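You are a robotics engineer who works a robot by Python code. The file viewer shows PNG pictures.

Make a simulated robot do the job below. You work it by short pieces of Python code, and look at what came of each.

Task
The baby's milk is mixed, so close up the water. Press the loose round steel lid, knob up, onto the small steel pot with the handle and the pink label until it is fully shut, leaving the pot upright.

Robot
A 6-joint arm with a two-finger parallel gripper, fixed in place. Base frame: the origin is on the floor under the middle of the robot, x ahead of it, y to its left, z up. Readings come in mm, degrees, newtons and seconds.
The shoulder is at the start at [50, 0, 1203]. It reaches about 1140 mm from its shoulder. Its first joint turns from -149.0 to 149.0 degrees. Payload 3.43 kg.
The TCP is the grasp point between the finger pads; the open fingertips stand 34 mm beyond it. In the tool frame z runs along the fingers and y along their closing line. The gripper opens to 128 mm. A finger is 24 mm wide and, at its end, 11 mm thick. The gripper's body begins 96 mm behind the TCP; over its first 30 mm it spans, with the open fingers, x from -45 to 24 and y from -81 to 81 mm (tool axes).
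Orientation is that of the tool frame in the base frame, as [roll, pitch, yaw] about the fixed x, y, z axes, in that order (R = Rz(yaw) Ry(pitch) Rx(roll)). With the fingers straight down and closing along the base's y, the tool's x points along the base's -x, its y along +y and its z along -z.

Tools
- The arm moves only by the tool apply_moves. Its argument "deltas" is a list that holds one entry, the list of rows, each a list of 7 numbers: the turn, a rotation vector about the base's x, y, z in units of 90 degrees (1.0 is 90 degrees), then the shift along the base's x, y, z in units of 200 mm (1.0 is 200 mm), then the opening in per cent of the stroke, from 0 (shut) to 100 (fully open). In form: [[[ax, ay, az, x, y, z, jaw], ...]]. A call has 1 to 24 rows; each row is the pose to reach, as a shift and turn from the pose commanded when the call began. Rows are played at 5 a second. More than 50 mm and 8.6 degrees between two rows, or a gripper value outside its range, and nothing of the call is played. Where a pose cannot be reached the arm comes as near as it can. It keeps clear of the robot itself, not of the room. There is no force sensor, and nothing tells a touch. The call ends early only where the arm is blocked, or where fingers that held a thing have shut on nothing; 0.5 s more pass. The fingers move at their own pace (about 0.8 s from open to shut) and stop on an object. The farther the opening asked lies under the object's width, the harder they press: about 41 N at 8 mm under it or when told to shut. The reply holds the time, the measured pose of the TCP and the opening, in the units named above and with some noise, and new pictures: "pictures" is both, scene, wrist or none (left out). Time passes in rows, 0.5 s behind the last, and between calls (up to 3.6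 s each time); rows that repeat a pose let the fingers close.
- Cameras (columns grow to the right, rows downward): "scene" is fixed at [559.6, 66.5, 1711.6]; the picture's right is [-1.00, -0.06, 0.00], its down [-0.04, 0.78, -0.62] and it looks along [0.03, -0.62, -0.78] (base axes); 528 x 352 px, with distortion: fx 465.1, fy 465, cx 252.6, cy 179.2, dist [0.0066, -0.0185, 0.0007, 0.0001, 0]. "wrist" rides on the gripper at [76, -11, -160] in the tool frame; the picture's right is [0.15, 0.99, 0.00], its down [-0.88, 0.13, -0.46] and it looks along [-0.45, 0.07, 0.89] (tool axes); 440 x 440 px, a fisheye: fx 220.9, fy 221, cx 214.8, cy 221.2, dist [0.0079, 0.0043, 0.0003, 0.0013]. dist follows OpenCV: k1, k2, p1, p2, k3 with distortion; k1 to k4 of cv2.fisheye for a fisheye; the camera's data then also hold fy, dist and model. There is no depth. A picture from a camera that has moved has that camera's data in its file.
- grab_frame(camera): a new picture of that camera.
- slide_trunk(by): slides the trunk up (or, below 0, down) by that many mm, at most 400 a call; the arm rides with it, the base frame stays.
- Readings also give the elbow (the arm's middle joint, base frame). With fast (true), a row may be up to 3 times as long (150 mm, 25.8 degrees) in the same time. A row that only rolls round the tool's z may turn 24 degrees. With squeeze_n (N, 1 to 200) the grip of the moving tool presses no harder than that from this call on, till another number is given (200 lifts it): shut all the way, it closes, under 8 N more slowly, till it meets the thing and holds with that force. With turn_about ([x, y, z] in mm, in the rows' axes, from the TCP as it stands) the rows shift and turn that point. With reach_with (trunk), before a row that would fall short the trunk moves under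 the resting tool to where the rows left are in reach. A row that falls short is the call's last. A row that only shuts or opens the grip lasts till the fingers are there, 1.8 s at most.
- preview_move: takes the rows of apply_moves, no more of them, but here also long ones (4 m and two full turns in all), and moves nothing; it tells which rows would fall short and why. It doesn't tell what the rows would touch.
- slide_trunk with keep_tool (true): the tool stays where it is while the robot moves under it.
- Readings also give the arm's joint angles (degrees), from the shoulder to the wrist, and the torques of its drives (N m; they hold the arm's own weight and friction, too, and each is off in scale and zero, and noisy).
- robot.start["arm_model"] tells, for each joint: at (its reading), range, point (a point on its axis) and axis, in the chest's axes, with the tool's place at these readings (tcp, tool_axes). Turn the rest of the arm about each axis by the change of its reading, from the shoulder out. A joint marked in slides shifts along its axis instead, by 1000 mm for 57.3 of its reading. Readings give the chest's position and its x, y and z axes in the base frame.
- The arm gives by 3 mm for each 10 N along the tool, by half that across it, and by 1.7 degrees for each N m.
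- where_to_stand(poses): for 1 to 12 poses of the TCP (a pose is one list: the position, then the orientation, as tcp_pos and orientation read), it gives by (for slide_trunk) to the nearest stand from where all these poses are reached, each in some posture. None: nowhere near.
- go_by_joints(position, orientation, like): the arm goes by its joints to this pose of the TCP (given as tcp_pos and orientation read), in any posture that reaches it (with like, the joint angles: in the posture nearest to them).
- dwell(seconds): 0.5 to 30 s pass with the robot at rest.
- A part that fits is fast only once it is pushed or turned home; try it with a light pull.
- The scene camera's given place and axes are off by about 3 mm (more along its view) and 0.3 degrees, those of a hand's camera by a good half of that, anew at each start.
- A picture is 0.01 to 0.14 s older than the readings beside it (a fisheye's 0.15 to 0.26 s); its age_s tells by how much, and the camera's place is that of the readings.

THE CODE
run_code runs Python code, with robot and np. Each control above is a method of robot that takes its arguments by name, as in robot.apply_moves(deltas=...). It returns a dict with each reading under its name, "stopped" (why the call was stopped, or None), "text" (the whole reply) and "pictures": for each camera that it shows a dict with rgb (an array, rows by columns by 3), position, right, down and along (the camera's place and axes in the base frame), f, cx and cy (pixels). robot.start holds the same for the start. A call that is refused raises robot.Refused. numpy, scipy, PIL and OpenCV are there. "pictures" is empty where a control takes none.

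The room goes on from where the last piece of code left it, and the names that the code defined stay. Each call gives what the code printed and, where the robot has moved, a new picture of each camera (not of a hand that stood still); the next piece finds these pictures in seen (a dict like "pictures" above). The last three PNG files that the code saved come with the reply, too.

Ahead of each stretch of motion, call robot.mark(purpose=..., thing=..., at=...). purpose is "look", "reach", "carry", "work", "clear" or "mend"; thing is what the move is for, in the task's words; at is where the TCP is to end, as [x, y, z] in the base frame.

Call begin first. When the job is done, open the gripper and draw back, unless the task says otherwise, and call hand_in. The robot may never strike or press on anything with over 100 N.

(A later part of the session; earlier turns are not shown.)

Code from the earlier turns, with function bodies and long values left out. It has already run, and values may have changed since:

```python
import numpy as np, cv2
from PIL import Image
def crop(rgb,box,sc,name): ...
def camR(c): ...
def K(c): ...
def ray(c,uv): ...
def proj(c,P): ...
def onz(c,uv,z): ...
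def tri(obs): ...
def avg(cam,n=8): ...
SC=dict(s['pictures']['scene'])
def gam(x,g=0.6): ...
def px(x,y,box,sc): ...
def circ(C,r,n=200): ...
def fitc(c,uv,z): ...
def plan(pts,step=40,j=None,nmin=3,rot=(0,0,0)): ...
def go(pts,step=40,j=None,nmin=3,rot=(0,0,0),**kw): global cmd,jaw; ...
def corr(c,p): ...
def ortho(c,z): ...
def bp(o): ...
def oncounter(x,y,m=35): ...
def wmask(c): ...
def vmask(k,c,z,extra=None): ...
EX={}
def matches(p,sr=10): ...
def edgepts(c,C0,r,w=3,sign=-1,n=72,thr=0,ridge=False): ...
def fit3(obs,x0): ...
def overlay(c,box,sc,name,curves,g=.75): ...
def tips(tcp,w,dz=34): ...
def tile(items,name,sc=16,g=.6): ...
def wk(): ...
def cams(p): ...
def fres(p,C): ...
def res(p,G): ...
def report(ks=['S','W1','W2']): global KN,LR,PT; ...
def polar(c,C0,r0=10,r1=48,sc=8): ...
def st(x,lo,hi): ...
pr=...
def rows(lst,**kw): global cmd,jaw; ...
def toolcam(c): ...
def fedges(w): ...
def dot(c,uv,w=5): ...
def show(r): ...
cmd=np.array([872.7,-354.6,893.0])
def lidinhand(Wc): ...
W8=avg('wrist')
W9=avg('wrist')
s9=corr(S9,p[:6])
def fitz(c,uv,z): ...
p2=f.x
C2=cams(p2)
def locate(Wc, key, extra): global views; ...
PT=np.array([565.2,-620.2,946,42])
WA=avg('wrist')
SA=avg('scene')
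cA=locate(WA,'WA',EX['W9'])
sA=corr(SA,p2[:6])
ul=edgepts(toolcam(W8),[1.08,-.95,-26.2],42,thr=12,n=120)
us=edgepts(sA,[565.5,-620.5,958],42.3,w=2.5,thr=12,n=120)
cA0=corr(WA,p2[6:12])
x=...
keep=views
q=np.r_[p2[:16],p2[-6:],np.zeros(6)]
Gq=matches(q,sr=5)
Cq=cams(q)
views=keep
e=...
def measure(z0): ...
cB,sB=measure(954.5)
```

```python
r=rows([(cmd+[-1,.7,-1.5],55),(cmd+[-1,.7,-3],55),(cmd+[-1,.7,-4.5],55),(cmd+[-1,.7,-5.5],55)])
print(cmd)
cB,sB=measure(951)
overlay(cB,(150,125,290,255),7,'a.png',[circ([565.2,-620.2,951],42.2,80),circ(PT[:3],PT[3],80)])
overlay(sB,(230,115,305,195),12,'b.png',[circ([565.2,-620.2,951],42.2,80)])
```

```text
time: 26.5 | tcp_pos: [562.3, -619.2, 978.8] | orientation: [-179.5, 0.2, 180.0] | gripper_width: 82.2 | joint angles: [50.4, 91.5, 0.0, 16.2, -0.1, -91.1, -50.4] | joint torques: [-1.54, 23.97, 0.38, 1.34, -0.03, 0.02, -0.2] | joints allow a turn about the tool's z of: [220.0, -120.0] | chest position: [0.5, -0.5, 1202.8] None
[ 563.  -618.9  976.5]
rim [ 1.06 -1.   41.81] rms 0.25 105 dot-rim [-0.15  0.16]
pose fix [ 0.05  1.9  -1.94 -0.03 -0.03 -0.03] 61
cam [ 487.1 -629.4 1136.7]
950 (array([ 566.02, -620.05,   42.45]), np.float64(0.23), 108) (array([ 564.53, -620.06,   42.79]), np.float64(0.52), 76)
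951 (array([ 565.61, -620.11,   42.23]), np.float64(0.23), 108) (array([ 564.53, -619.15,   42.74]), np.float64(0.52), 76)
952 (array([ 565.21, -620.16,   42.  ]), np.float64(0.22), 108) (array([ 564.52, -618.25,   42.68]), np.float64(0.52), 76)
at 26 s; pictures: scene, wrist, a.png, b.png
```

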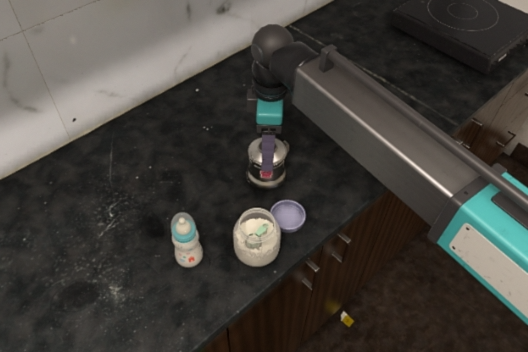

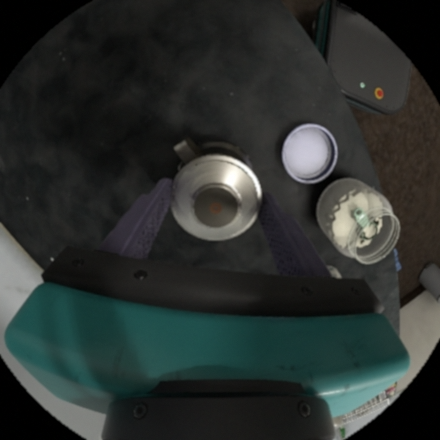

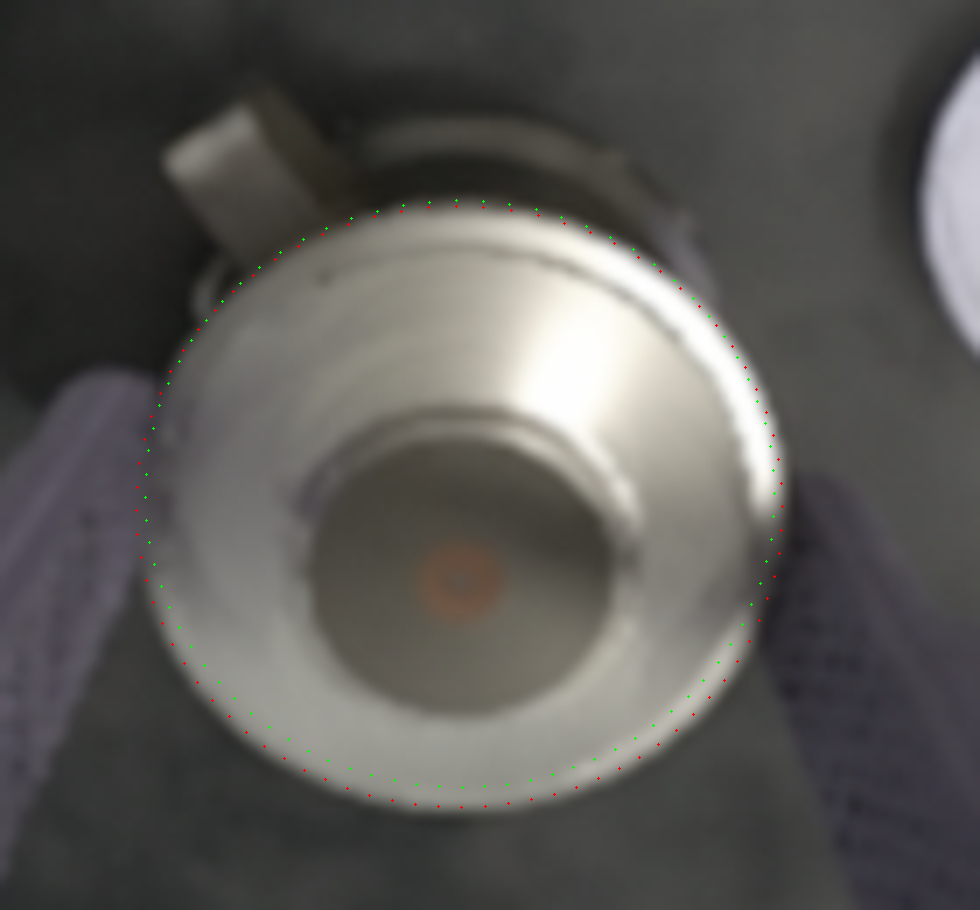

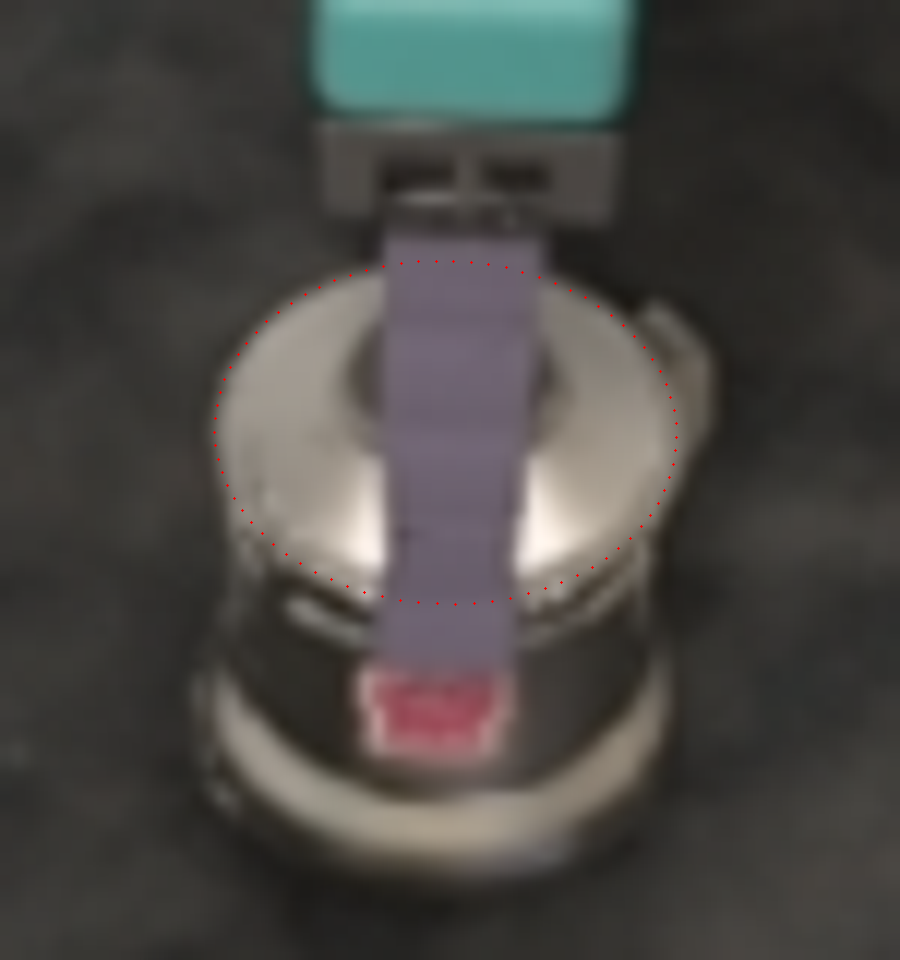

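```python
robot.mark(purpose='work',thing='press the steel lid onto the small steel pot',at=[562.5,-619.3,973])
r=rows([(cmd+[0,0,-1.7],55),(cmd+[0,0,-3.4],55),(cmd+[0,0,-5],55)])
print(cmd)
cB,sB=measure(948)
overlay(cB,(150,125,290,255),7,'a.png',[circ([565.2,-620.2,948],42.2,80)])
overlay(sB,(230,115,305,195),12,'b.png',[circ([565.2,-620.2,948],42.2,80)])
```

```text
time: 27.2 | tcp_pos: [562.7, -619.3, 975.0] | orientation: [-179.5, 0.2, 180.0] | gripper_width: 82.4 | joint angles: [50.3, 91.4, 0.0, 16.2, -0.1, -91.0, -50.3] | joint torques: [-2.99, 18.93, 0.52, 0.87, 0.14, 0.21, -0.11] | joints allow a turn about the tool's z of: [220.0, -120.0] | chest position: [0.2, -0.2, 1202.9] None
[ 563.  -618.9  971.5]
rim [ 1.14 -0.99 41.81] rms 0.38 106 dot-rim [-0.26  0.18]
pose fix [-0.14  0.01 -1.04  0.02  0.02 -0.03] 61
cam [ 487.6 -628.8 1136.5]
947 (array([ 565.88, -619.91,   42.72]), np.float64(0.23), 108) (array([ 565.02, -621.82,   42.78]), np.float64(0.49), 86)
948 (array([ 565.47, -619.96,   42.5 ]), np.float64(0.23), 108) (array([ 565.01, -620.91,   42.72]), np.float64(0.49), 86)
949 (array([ 565.07, -620.01,   42.27]), np.float64(0.23), 108) (array([ 565.  , -620.01,   42.67]), np.float64(0.49), 86)
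at 27 s; pictures: scene, wrist, a.png, b.png
```

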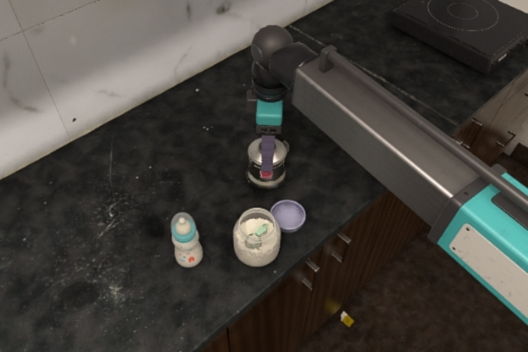

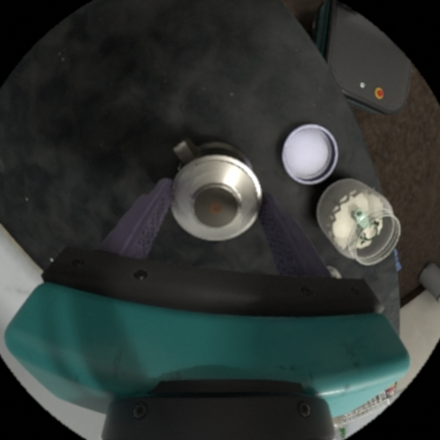

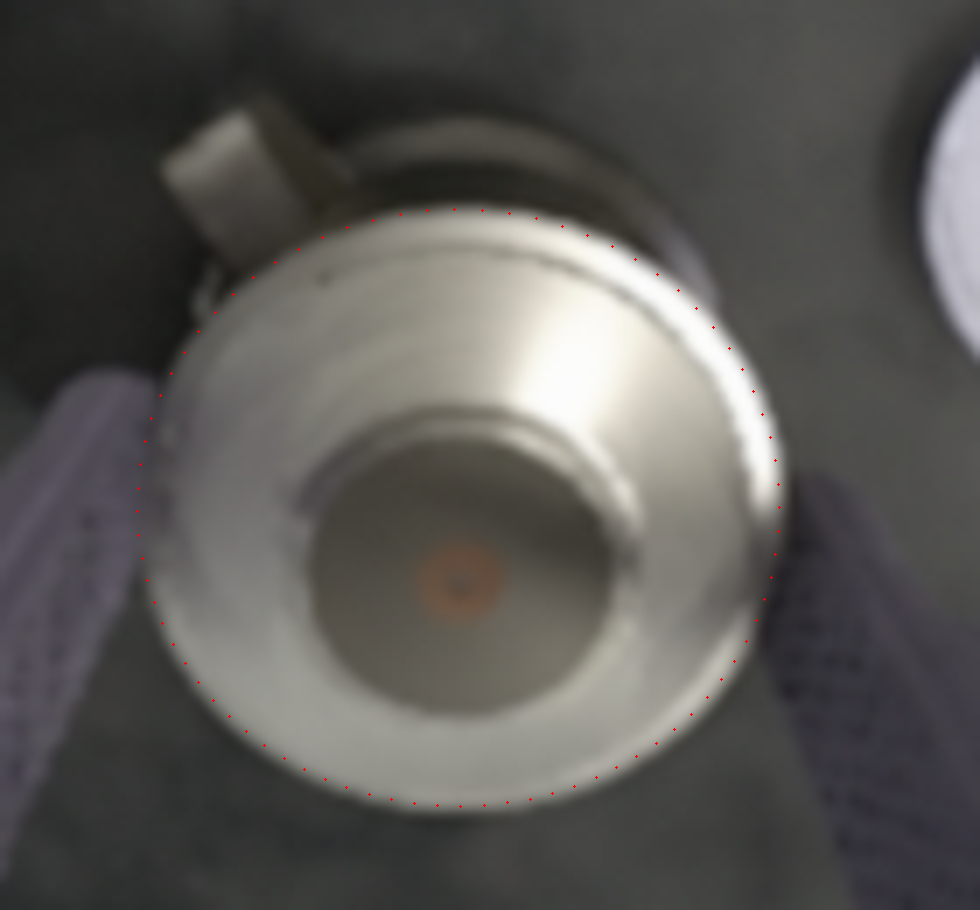

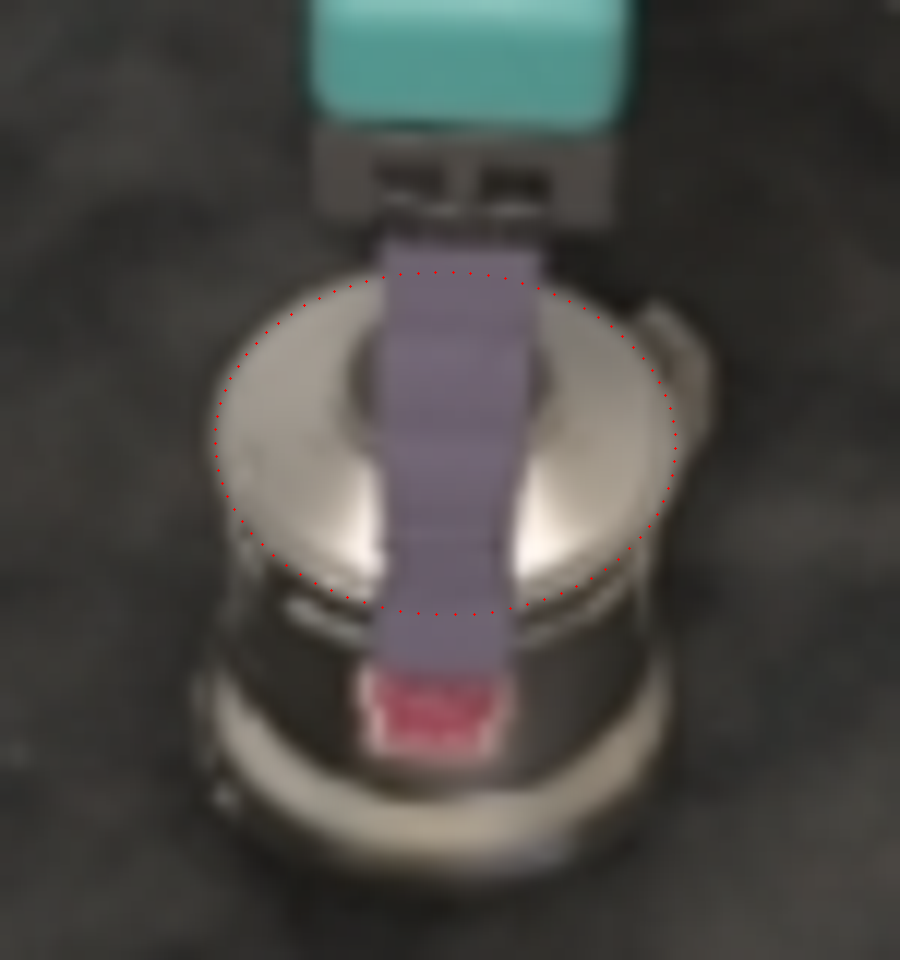

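```python
r=rows([(cmd+[0,0,-1.5],55),(cmd+[0,0,-3.5],55),(cmd+[0,0,-5.5],55),(cmd+[0,0,-7],55)],squeeze_n=22)
print(cmd)
cB,sB=measure(947)
overlay(cB,(150,125,290,255),7,'a.png',[circ([565.2,-620.2,947],42.2,80)])
overlay(sB,(230,115,305,195),12,'b.png',[circ([565.2,-620.2,947],42.2,80)])
```

```text
time: 28.0 | tcp_pos: [563.3, -617.8, 974.0] | orientation: [-179.6, 0.5, 179.9] | gripper_width: 82.0 | joint angles: [50.4, 91.2, 0.0, 16.2, 0.2, -90.6, -50.4] | joint torques: [-1.72, 10.29, 0.42, -0.77, -0.03, -0.47, -0.17] | joints allow a turn about the tool's z of: [220.0, -120.0] | chest position: [-1.5, 1.3, 1202.7] None
[ 563.  -618.9  964.5]
rim [ 2.27 -0.74 42.41] rms 0.18 106 dot-rim [-0.01  0.15]
pose fix [-0.54  1.1  -1.22 -0.03 -0.09 -0.04] 58
cam [ 485.6  -629.3  1132.27]
946 (array([ 565.27, -620.15,   42.33]), np.float64(0.23), 108) (array([ 565.07, -622.52,   42.77]), np.float64(0.52), 90)
947 (array([ 564.85, -620.2 ,   42.1 ]), np.float64(0.23), 108) (array([ 565.06, -621.61,   42.72]), np.float64(0.52), 90)
948 (array([ 564.44, -620.26,   41.88]), np.float64(0.23), 108) (array([ 565.05, -620.71,   42.66]), np.float64(0.52), 90)
at 29 s; pictures: scene, wrist, a.png, b.png
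```

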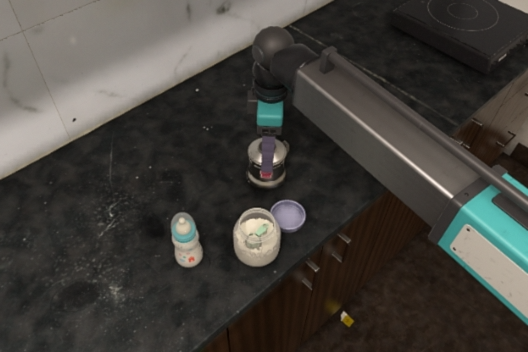

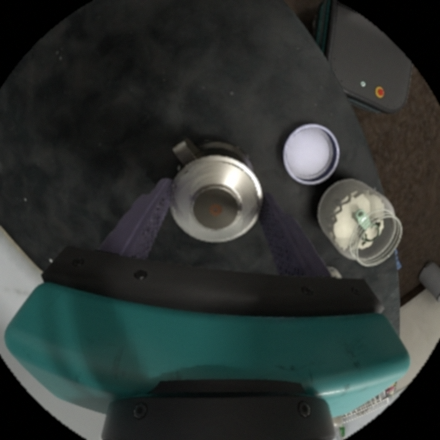

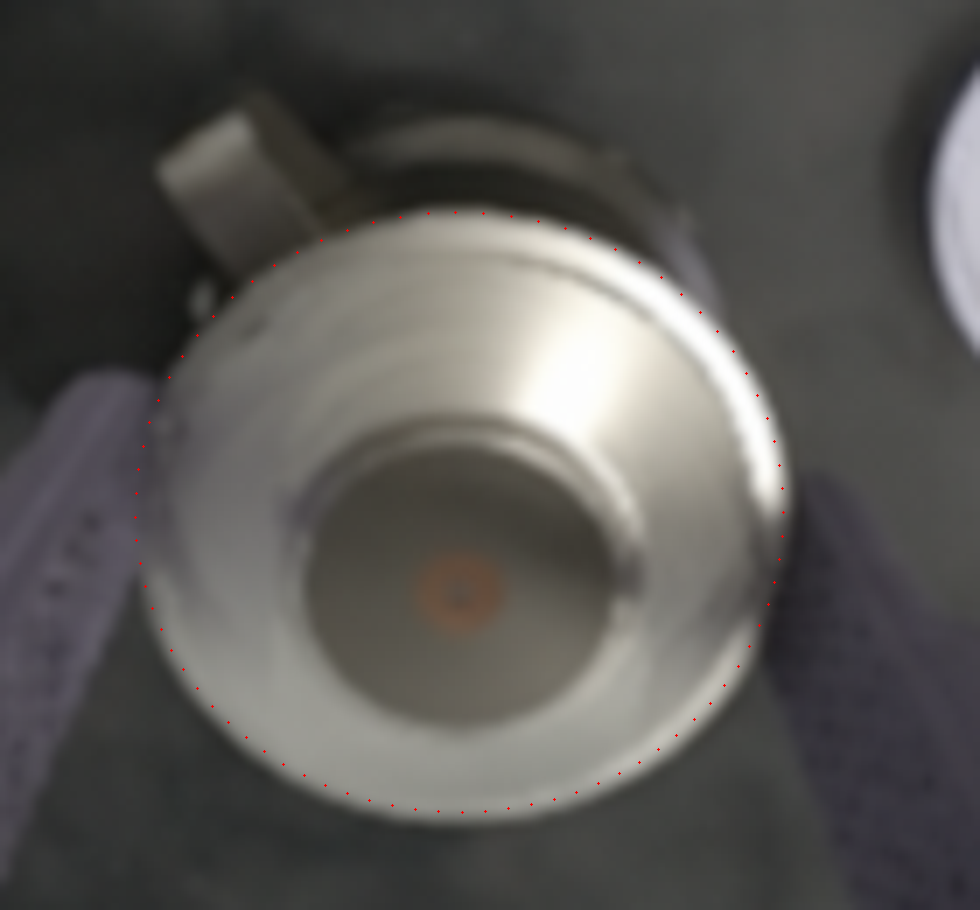

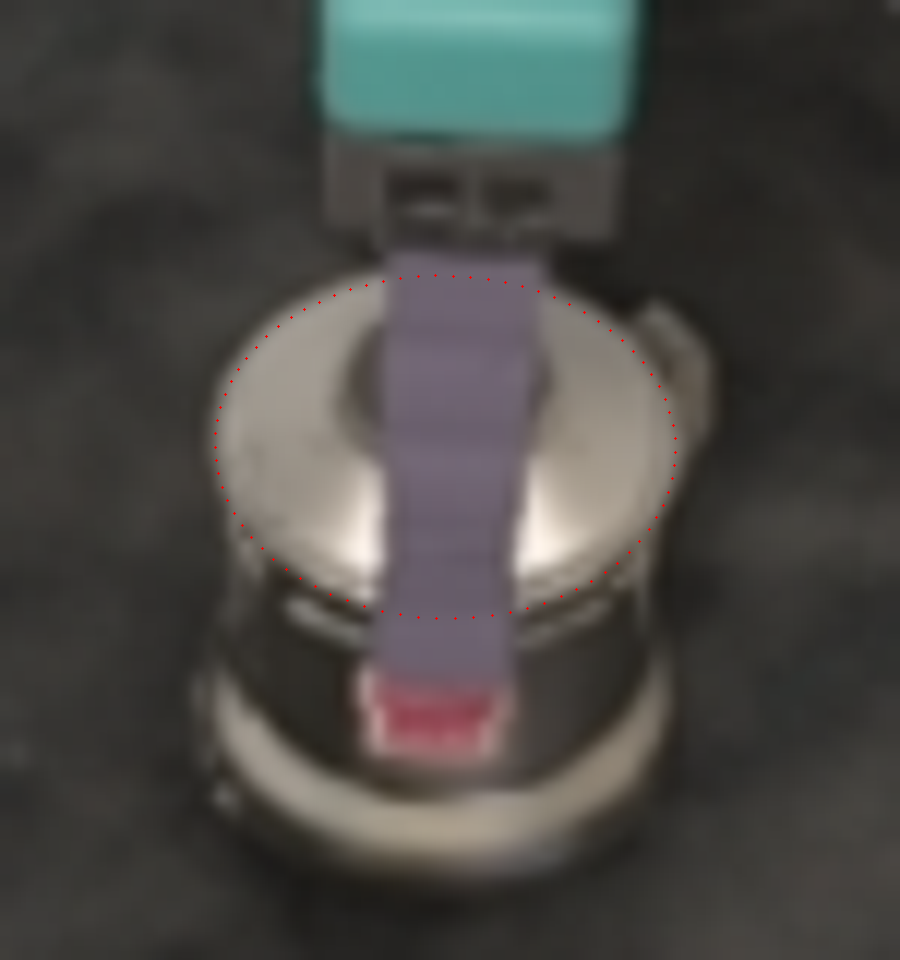

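```python
robot.mark(purpose='reach',thing='the knob of the steel lid, to press it home',at=[564,-619.5,1002])
x0,y0=cmd[:2]
r=rows([([x0,y0,972],55),([x0,y0,972],74),([x0,y0,980],74),([x0+.5,y0,994],74),([x0+1,y0,1004],55),([x0+1,y0,1004],10)])
WC=avg('wrist'); SC_=avg('scene')
cC=locate(WC,'WA',EX['W9']); sC=corr(SC_,p2[:6])
def lidfit(cw,cs_,z0=948):
    x=np.array([565.2,-620.2,z0,42.3])
    for it in range(2):
        ob=[(c,edgepts(c,x[:3],x[3],w=2.5,thr=12,n=120)) for c in (cw,cs_)]; x,e=fit3(ob,x)
    print('lid',x,e,'scene at 948',fitz(*ob[1],948),'wrist',fitz(*ob[0],948)); return x
lidfit(cC,sC)
overlay(cC,(150,115,290,245),7,'a.png',[circ([565.2,-620.2,948.5],42.2,80)])
overlay(sC,(230,115,305,195),12,'b.png',[])
```

```text
time: 33.7 | tcp_pos: [563.1, -618.9, 1005.6] | orientation: [-179.7, 0.4, 180.0] | gripper_width: 15.1 | joint angles: [50.4, 93.5, 0.0, 16.3, 0.1, -93.0, -50.3] | joint torques: [-2.18, 24.33, 0.32, 2.33, 0.03, 0.03, -0.11] | joints allow a turn about the tool's z of: [220.0, -120.0] | chest position: [-0.2, 0.8, 1201.9] None
pose fix [ 0.61  0.42 -0.67 -0.05 -0.04  0.02] 75
lid [ 565.17 -620.1   948.7    42.48] 0.4447584790290732 scene at 948 (array([ 565.02, -620.73,   42.64]), np.float64(0.51), 101) wrist (array([ 565.5 , -620.07,   42.57]), np.float64(0.3), 91)
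at 34 s; pictures: scene, wrist, a.png, b.png
```

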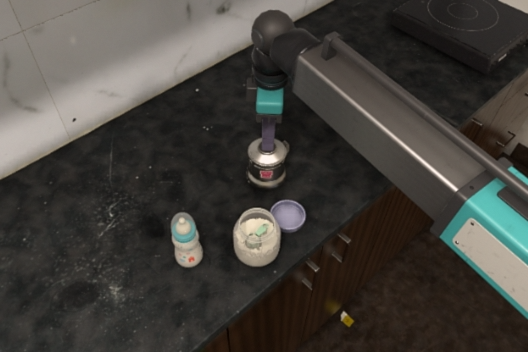

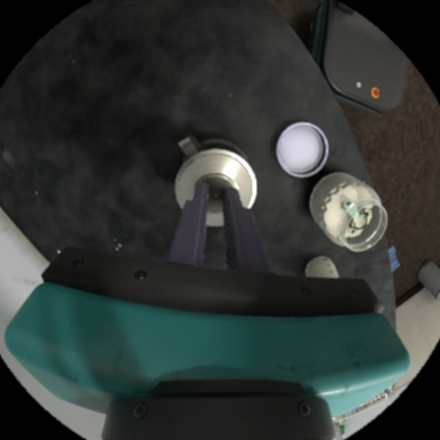

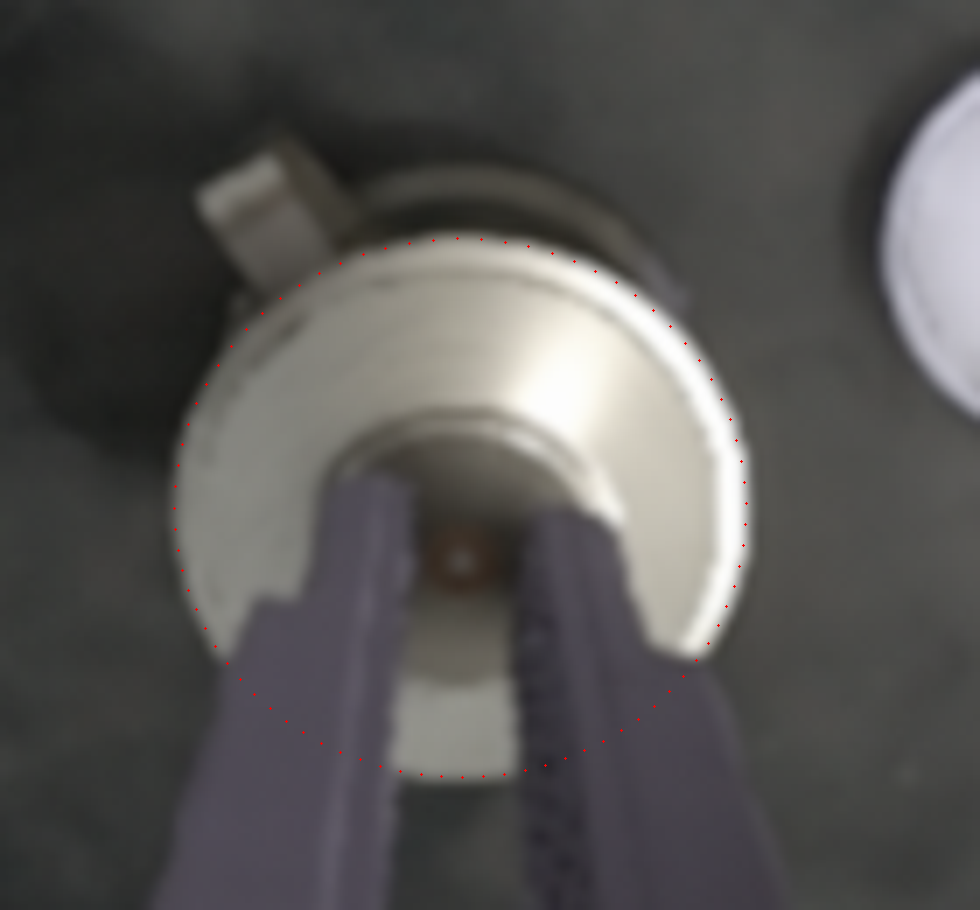

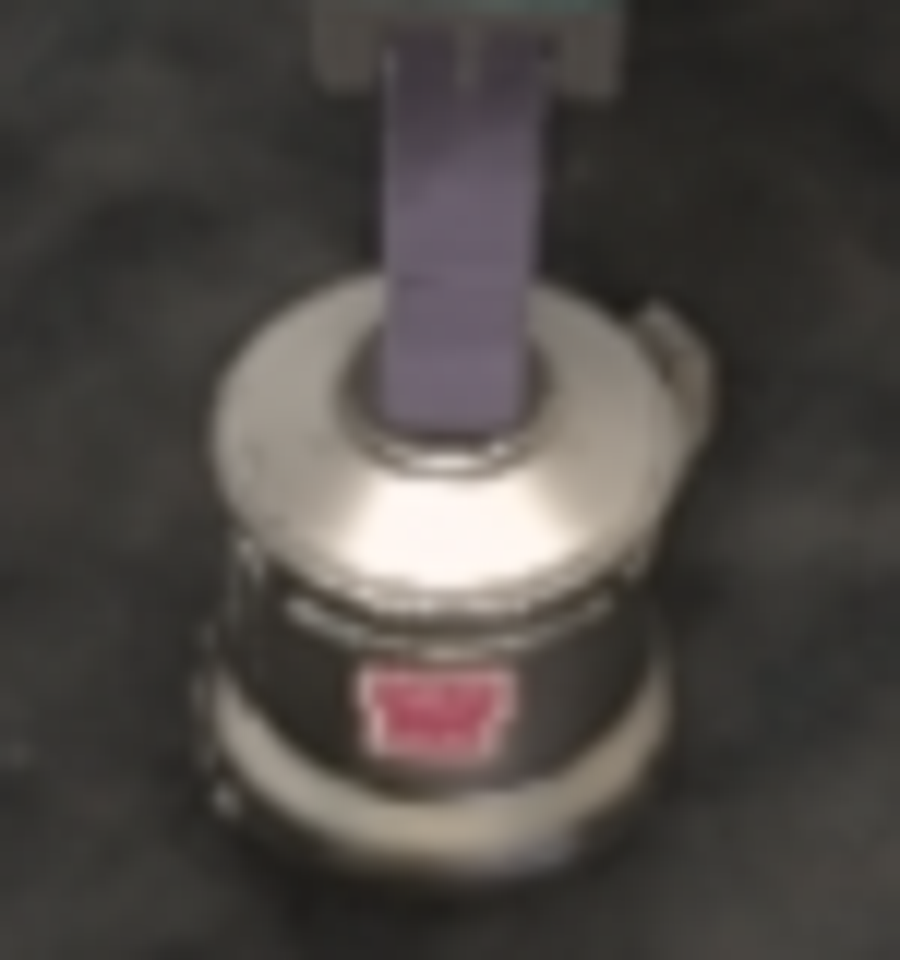

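```python
robot.mark(purpose='work',thing='press the steel lid home on the small steel pot',at=[565,-620,996])
x1,y1=cmd[0]+1.5,cmd[1]-0.9
r=rows([([x1,y1,z],10) for z in (1000,996,992,988,984,981)])
WD=avg('wrist'); SD=avg('scene')
cD=locate(WD,'WA',EX['W9']); sD=corr(SD,p2[:6]); lidfit(cD,sD,947)
overlay(sD,(230,115,305,195),12,'b.png',[])
```

```text
time: 35.1 | tcp_pos: [565.7, -619.7, 1000.0] | orientation: [-179.5, 0.4, 180.0] | gripper_width: 11.7 | joint angles: [50.2, 92.9, 0.0, 16.4, 0.1, -92.4, -50.2] | joint torques: [-2.11, -5.82, 0.16, -3.71, -0.12, -0.64, -0.13] | joints allow a turn about the tool's z of: [220.0, -120.0] | chest position: [-2.4, 2.7, 1202.8] None
pose fix [-0.35  0.73 -1.19 -0.01 -0.04 -0.04] 71
lid [ 564.91 -619.95  948.62   42.45] 0.44216471671928376 scene at 948 (array([ 564.84, -620.6 ,   42.68]), np.float64(0.53), 97) wrist (array([ 565.1 , -619.91,   42.43]), np.float64(0.2), 92)
at 35 s; pictures: scene, wrist, b.png
```

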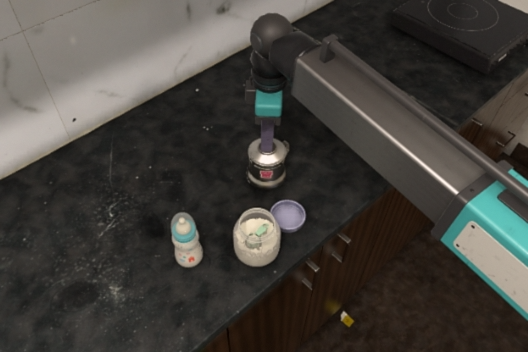

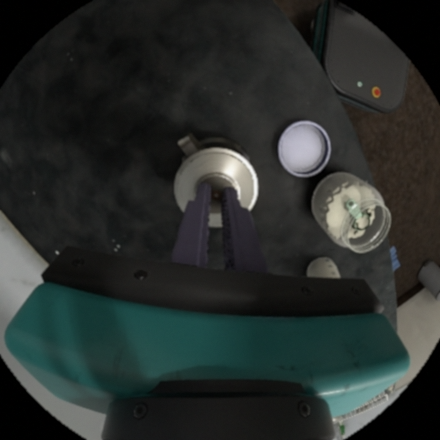

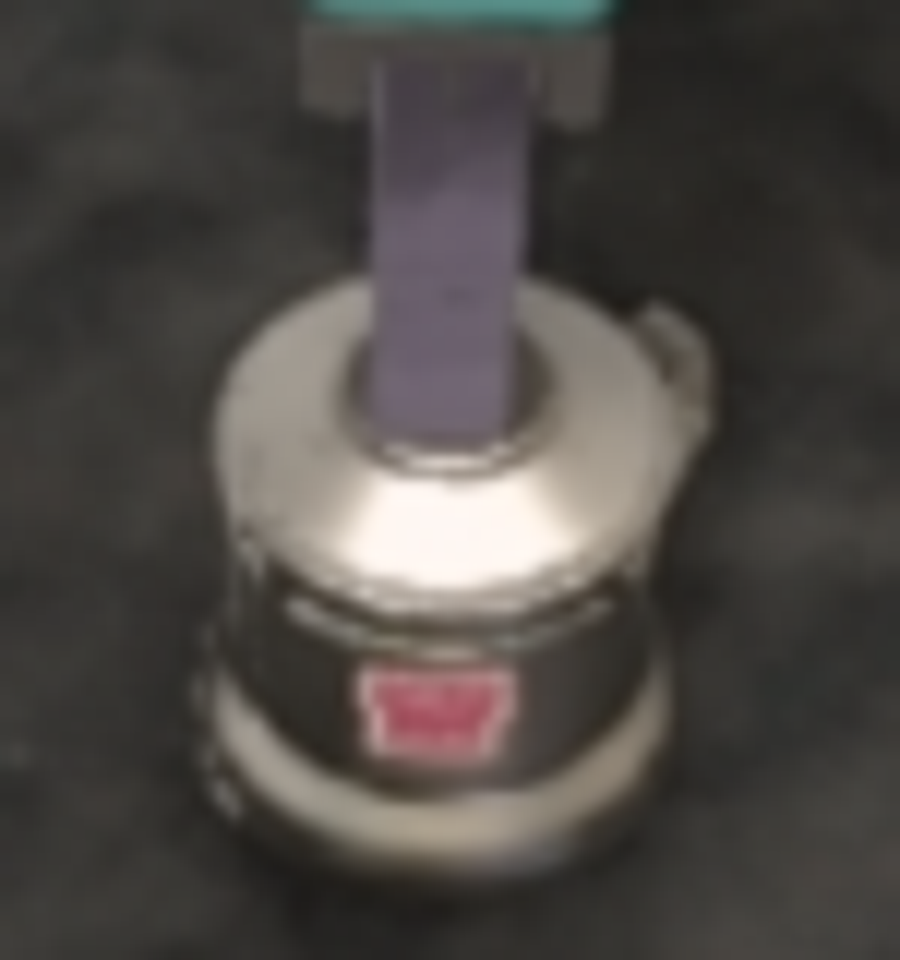

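```python
r=rows([([x1,y1,z],10) for z in (978,976)])
WE=avg('wrist'); SE=avg('scene')
cE=locate(WE,'WA',EX['W9']); sE=corr(SE,p2[:6]); lidfit(cE,sE,947)
```

```text
time: 35.7 | tcp_pos: [565.6, -619.6, 1000.0] | orientation: [-179.5, 0.5, 180.0] | gripper_width: 11.7 | joint angles: [50.2, 92.8, 0.0, 16.5, 0.1, -92.4, -50.2] | joint torques: [-1.03, -13.62, 0.48, -2.34, -0.33, -0.28, -0.11] | joints allow a turn about the tool's z of: [220.0, -120.0] | chest position: [-1.7, 3.0, 1204.5] None
pose fix [-0.28  0.92 -1.31 -0.03 -0.1  -0.05] 71
lid [ 565.02 -620.03  948.59   42.51] 0.46318781777986934 scene at 948 (array([ 564.86, -620.58,   42.7 ]), np.float64(0.57), 98) wrist (array([ 565.29, -620.01,   42.54]), np.float64(0.19), 92)
at 36 s; pictures: scene, wrist
```

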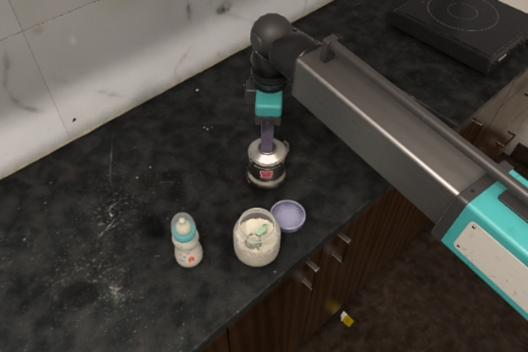

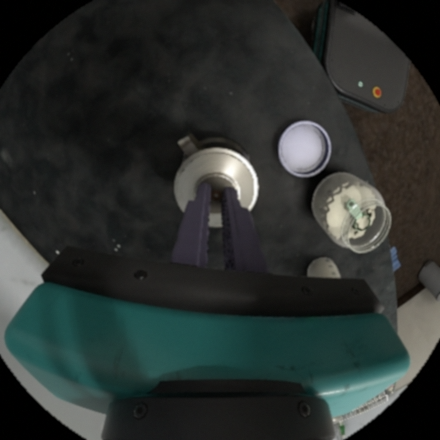

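```python
robot.mark(purpose='work',thing='check the steel lid with a light pull',at=[564,-619.3,980])
x2,y2=564.2,-619.1
r=rows([([x1,y1,985],10),([x1,y1,996],10),([x1,y1,1004],10),([x1,y1,1004],76)],squeeze_n=200)
assert r['gripper_width']>92
r=rows([([x2,y2,993],76),([x2,y2,981],76),([x2,y2,975.5],76)])
SF=avg('scene')
r=rows([(cmd.copy(),55)]*3,squeeze_n=12)
SG=avg('scene'); WG=avg('wrist'); lidinhand(WG)
assert 80<r['gripper_width']<85
r=rows([(cmd+[0,0,2],55),(cmd+[0,0,4],55),(cmd+[0,0,5],55)])
SH=avg('scene'); WH=avg('wrist'); lidinhand(WH)
def label(S):
    a=S['rgb'][164:184,255:278]; m=np.clip(a[...,0]-a[...,1]-15,0,None); yy,xx=np.mgrid[164:184,255:278]; return np.array([(m*xx).sum(),(m*yy).sum()])/m.sum()
for nm,S in (('start',SC),('before',SC_),('pressed',SE),('open',SF),('gripped',SG),('pulled',SH)):
    c=corr(S,p2[:6]); print(nm,label(S),fitz(c,edgepts(c,[565,-620.2,949.5],42.3,w=3,thr=12,n=120),948.6))
ims=[np.array(Image.fromarray(gam(S['rgb'],.65).astype(np.uint8)).crop((238,125,298,195)).resize((720,840),Image.BICUBIC)) for S in (SG,SH)]
im=np.hstack(ims); im[::60,::4]=(0,255,0); Image.fromarray(im).save('a.png')
ims=[np.array(Image.fromarray(gam(S['rgb'],.65).astype(np.uint8)).crop((160,125,280,250)).resize((720,750),Image.BICUBIC)) for S in (WG,WH)]
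im=np.hstack(ims); im[::60,::4]=(0,255,0); Image.fromarray(im).save('b.png')
```

```text
time: 37.8 | tcp_pos: [564.6, -619.8, 1004.1] | orientation: [-179.9, 0.5, 179.9] | gripper_width: 97.3 | joint angles: [50.4, 93.5, 0.0, 16.4, 0.4, -93.0, -50.3] | joint torques: [-2.28, 24.22, 0.42, 2.2, 0.03, 0.02, -0.11] | joints allow a turn about the tool's z of: [220.0, -120.0] | chest position: [0.5, -0.9, 1202.7] None
time: 38.9 | tcp_pos: [563.1, -617.4, 977.6] | orientation: [-179.9, 0.5, 179.9] | gripper_width: 97.3 | joint angles: [50.4, 91.5, 0.0, 16.2, 0.4, -91.0, -50.4] | joint torques: [-2.17, 24.67, 0.49, 0.82, 0.04, 0.04, -0.13] | joints allow a turn about the tool's z of: [220.0, -120.0] | chest position: [0.5, -0.9, 1202.7] None
time: 41.6 | tcp_pos: [563.5, -617.8, 977.2] | orientation: [180.0, 0.6, 179.9] | gripper_width: 82.1 | joint angles: [50.4, 91.4, 0.0, 16.2, 0.5, -91.0, -50.4] | joint torques: [-1.63, 24.41, 0.39, 1.13, -0.06, -0.05, -0.13] | joints allow a turn about the tool's z of: [220.0, -120.0] | chest position: [0.5, -0.9, 1202.7] None
rim [-0.35 -0.95 41.78] rms 0.19 106 dot-rim [-0.1   0.25]
time: 42.5 | tcp_pos: [563.7, -618.1, 982.5] | orientation: [-179.9, 0.6, 179.9] | gripper_width: 82.1 | joint angles: [50.4, 91.8, 0.0, 16.2, 0.5, -91.3, -50.4] | joint torques: [-2.5, 24.97, 0.77, 0.98, 0.01, 0.0, -0.09] | joints allow a turn about the tool's z of: [220.0, -120.0] | chest position: [0.4, -0.9, 1202.7] None
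rim [-0.34 -0.95 41.78] rms 0.23 105 dot-rim [-0.06  0.24]
start [265.88 173.81] (array([ 564.65, -618.44,   42.3 ]), np.float64(0.91), 54)
before [265.91 173.86] (array([ 565.01, -620.17,   42.6 ]), np.float64(0.48), 100)
pressed [265.94 173.86] (array([ 564.87, -620.03,   42.66]), np.float64(0.54), 96)
open [265.63 175.34] (array([ 564.95, -620.34,   42.66]), np.float64(0.53), 86)
gripped [265.83 174.11] (array([ 564.98, -620.28,   42.66]), np.float64(0.53), 86)
pulled [265.84 173.97] (array([ 564.5 , -624.3 ,   42.89]), np.float64(0.82), 67)
at 43 s; pictures: scene, wrist, a.png, b.png
```

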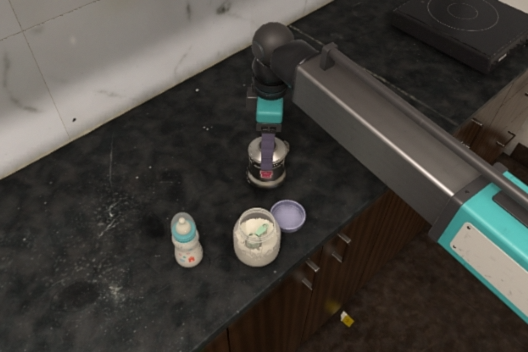

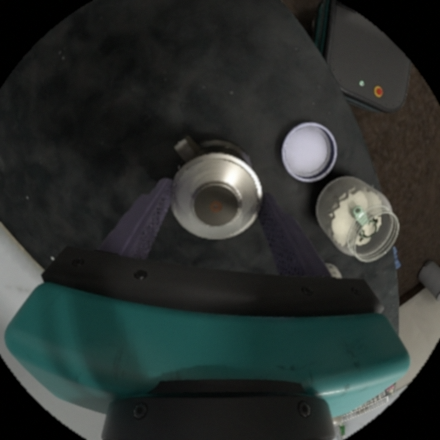

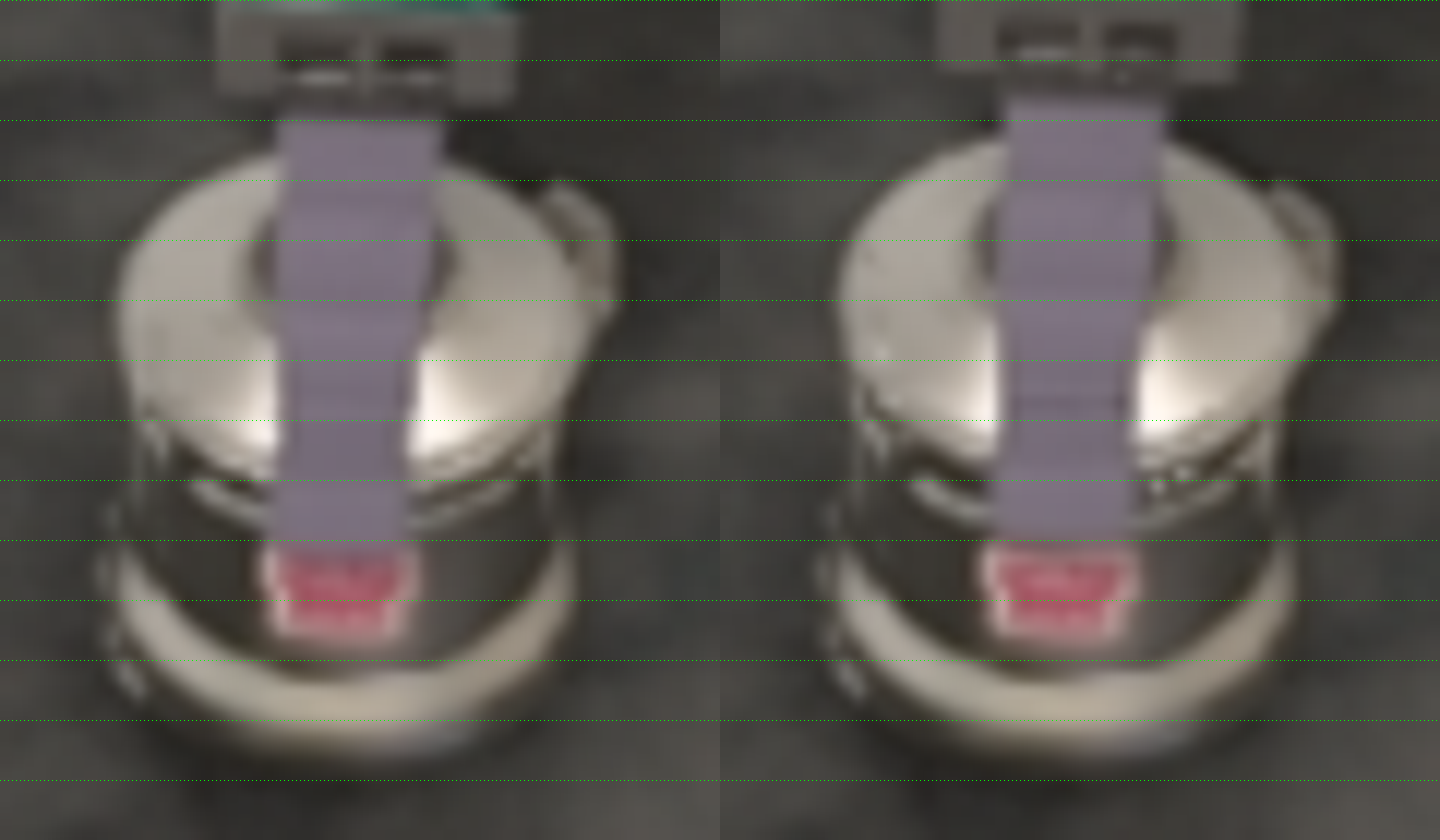

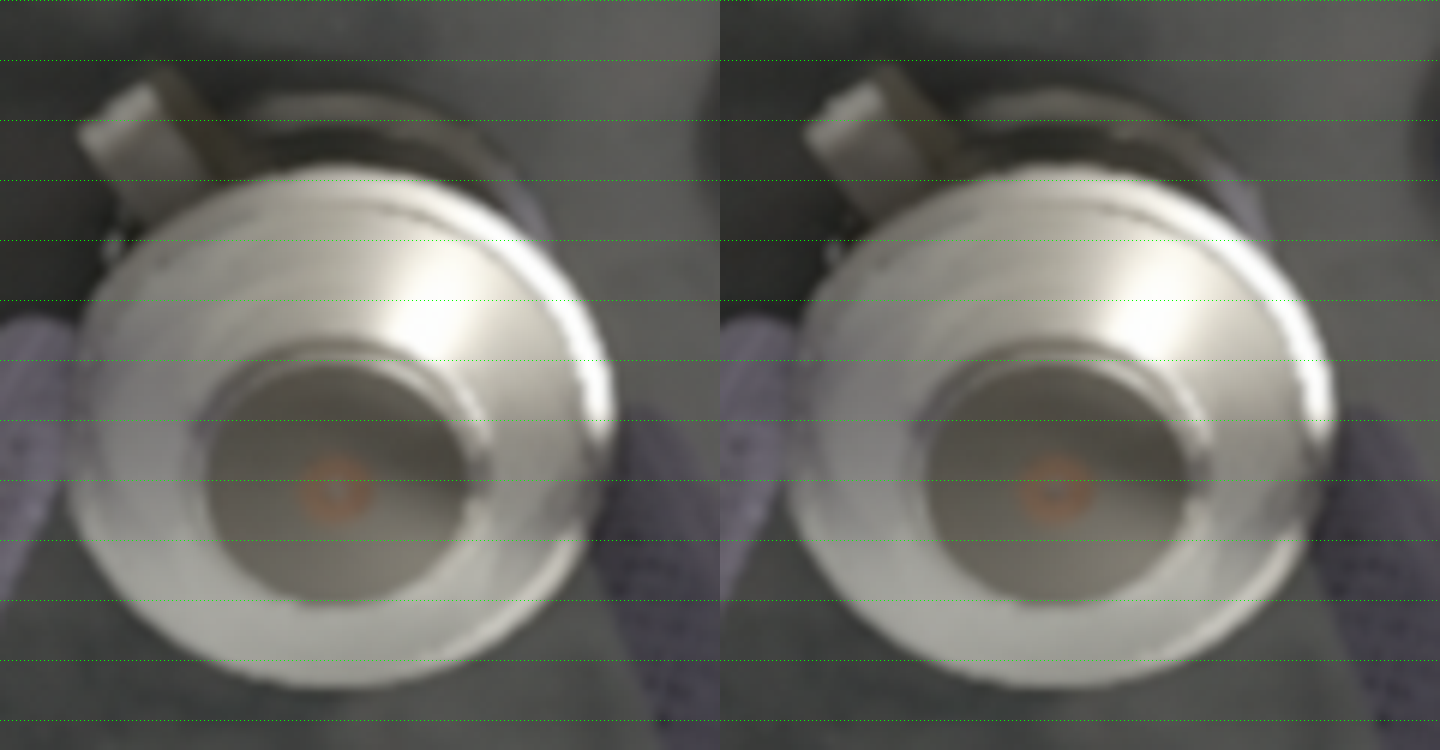

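```python
robot.mark(purpose='mend',thing='the steel lid that the pull freed: lift it clear and press it home again',at=[564,-619,976])
r=rows([([x2,y2,z],55) for z in (988,1000,1007)])
ul=edgepts(toolcam(WH),[-.34,-.95,-26.2],42,thr=12,n=120)
cB,sB=measure(980)
print('pot',fitz(sB,pr,946))
overlay(cB,(150,115,290,255),7,'a.png',[circ(PT[:3],PT[3],80)])
overlay(sB,(230,110,305,195),12,'b.png',[],g=.55)
```

```text
time: 43.5 | tcp_pos: [562.6, -619.5, 1009.2] | orientation: [-179.9, 0.6, 179.9] | gripper_width: 82.1 | joint angles: [50.5, 93.7, 0.0, 16.3, 0.5, -93.2, -50.4] | joint torques: [-2.35, 24.92, 0.2, 2.63, 0.02, -0.02, -0.13] | joints allow a turn about the tool's z of: [220.0, -120.0] | chest position: [0.5, -0.9, 1202.7] None
rim [-0.37 -0.97 41.79] rms 0.52 102 dot-rim [-0.03  0.25]
pose fix [-1.54 -0.02  0.2  -0.03 -0.03 -0.04] 75
cam [ 486.2 -628.6 1166.9]
979 (array([ 564.82, -620.04,   42.4 ]), np.float64(0.25), 105) (array([ 564.32, -621.69,   42.71]), np.float64(0.41), 88)
980 (array([ 564.41, -620.1 ,   42.17]), np.float64(0.25), 105) (array([ 564.31, -620.75,   42.65]), np.float64(0.41), 88)
981 (array([ 564.  , -620.16,   41.94]), np.float64(0.25), 105) (array([ 564.3 , -619.81,   42.59]), np.float64(0.41), 88)
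pot (array([ 565.28, -620.22,   40.6 ]), np.float64(0.53), 15)
at 44 s; pictures: scene, wrist, a.png, b.png
```

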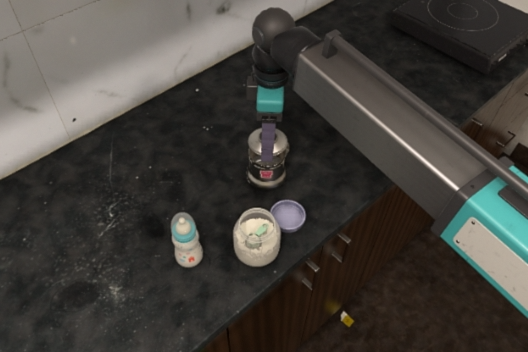

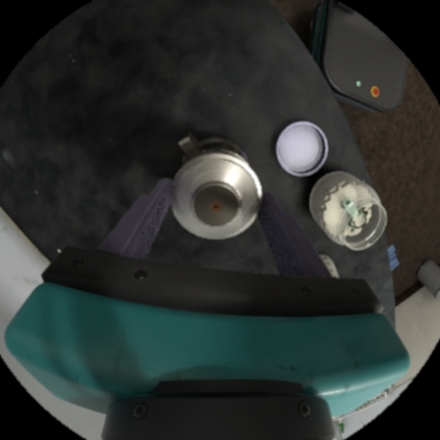

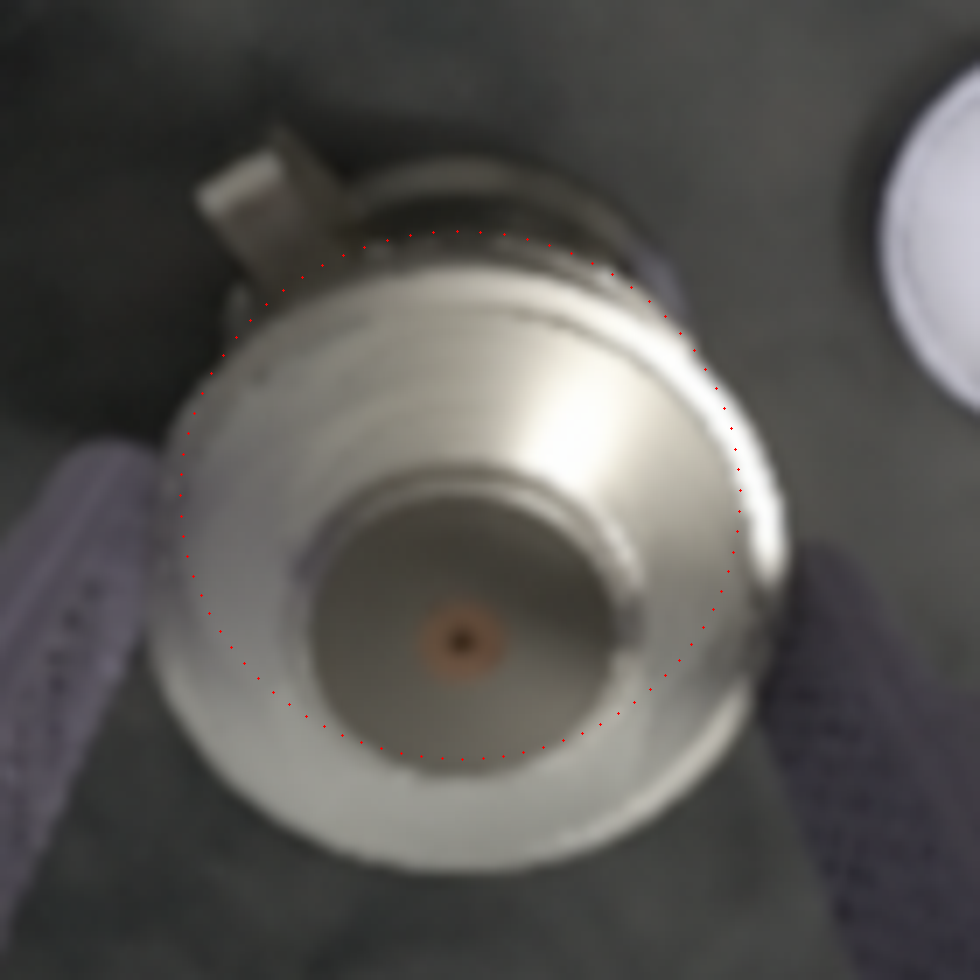

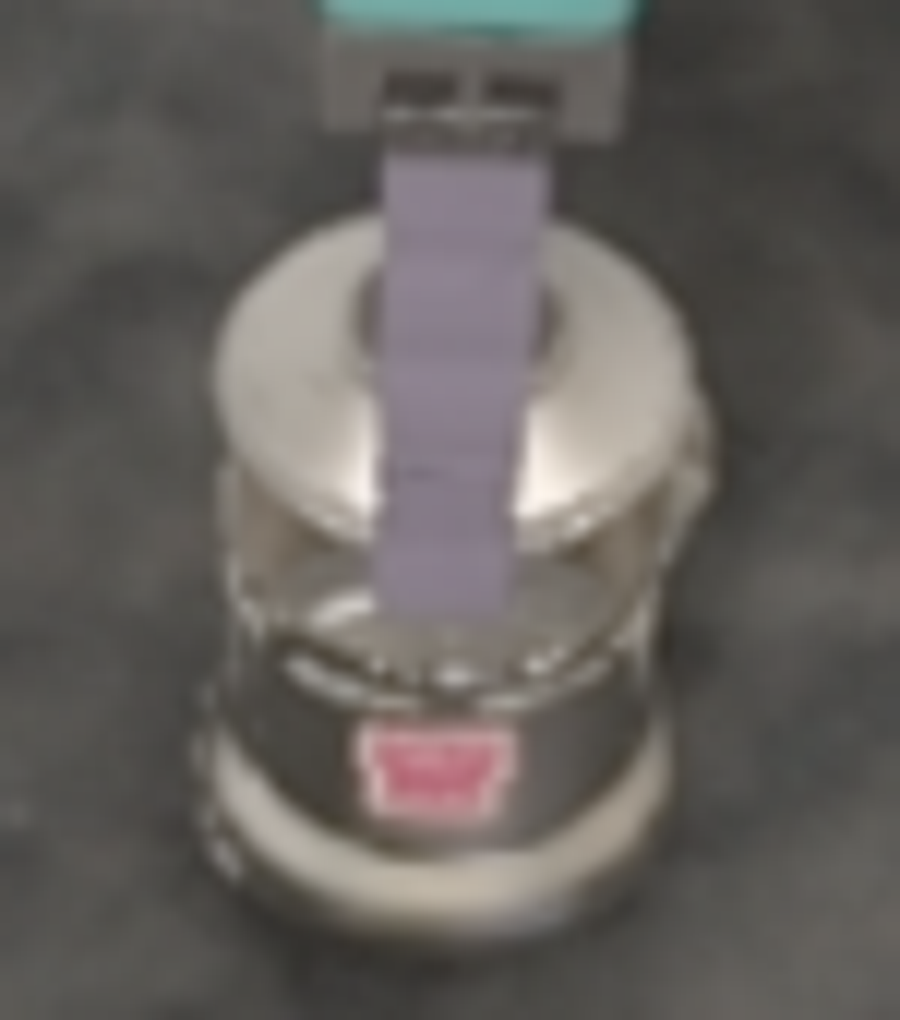

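```python
x3,y3=x2+0.7,y2-0.1
def step(z,z0=None,**kw):
    global cmd
    q=np.array([x3,y3,z]); r=robot.apply_moves(deltas=[[[0.,0.,0.,*[float(v) for v in (q-cmd)/200],55.]]],**kw); cmd=q
    S=avg('scene',4); c=corr(S,p2[:6]); zz=max(z-26.4,948.6)
    for it in range(2):
        f_,e,n=fitz(c,edgepts(c,[565,-620.2,zz],42.6,w=2.5,thr=12,n=120),zz); zz=zz+(-620.2-f_[1])/0.91
    print(f'cmd {z:.1f} tcp',r['tcp_pos'],'w',r['gripper_width'],'tq',r['joint torques'],f'lid x {f_[0]:.2f} z {zz:.2f}',label(S),r['stopped'])
    return r,S
r=rows([([x3,y3,z],55) for z in (999,989,983)])
LOG=[step(z) for z in (980,978,976.5,975,973.5,972,970)]
```

```text
time: 44.5 | tcp_pos: [564.8, -619.2, 984.9] | orientation: [-179.9, 0.6, 179.9] | gripper_width: 82.1 | joint angles: [50.4, 92.0, 0.0, 16.2, 0.5, -91.5, -50.4] | joint torques: [-2.15, 24.66, 0.27, 1.62, 0.08, 0.06, -0.17] | joints allow a turn about the tool's z of: [220.0, -120.0] | chest position: [0.5, -1.0, 1202.7] None
cmd 980.0 tcp [563.8, -618.2, 981.2] w 82.1 tq [-2.16, 24.63, 0.16, 0.8, 0.03, 0.09, -0.15] lid x 565.10 z 953.72 [265.85 173.94] None
cmd 978.0 tcp [564.4, -619.8, 978.9] w 82.1 tq [-2.23, 24.76, 0.42, 1.08, 0.01, 0.08, -0.12] lid x 564.98 z 951.28 [265.82 174.04] None
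cmd 976.5 tcp [563.6, -619.1, 977.4] w 82.1 tq [-2.05, 24.53, 0.29, 0.98, 0.07, 0.12, -0.13] lid x 564.81 z 950.34 [265.84 174.08] None
cmd 975.0 tcp [563.6, -619.1, 977.2] w 82.1 tq [-1.93, 22.24, 0.57, 0.89, 0.02, 0.13, -0.14] lid x 564.73 z 949.93 [265.87 174.08] None
cmd 973.5 tcp [563.5, -619.1, 977.1] w 82.1 tq [-1.7, 20.34, 0.25, 0.13, -0.01, 0.06, -0.13] lid x 564.76 z 949.55 [265.88 174.04] None
cmd 972.0 tcp [564.9, -619.4, 976.8] w 82.1 tq [-1.91, 19.09, 0.28, 0.28, -0.1, -0.22, -0.14] lid x 564.83 z 948.67 [265.87 174.11] None
cmd 970.0 tcp [564.7, -618.6, 975.1] w 82.2 tq [-2.26, 16.54, 0.38, 0.13, -0.07, -0.12, -0.16] lid x 564.84 z 948.69 [265.79 174.22] None
at 48 s; pictures: scene, wrist
```

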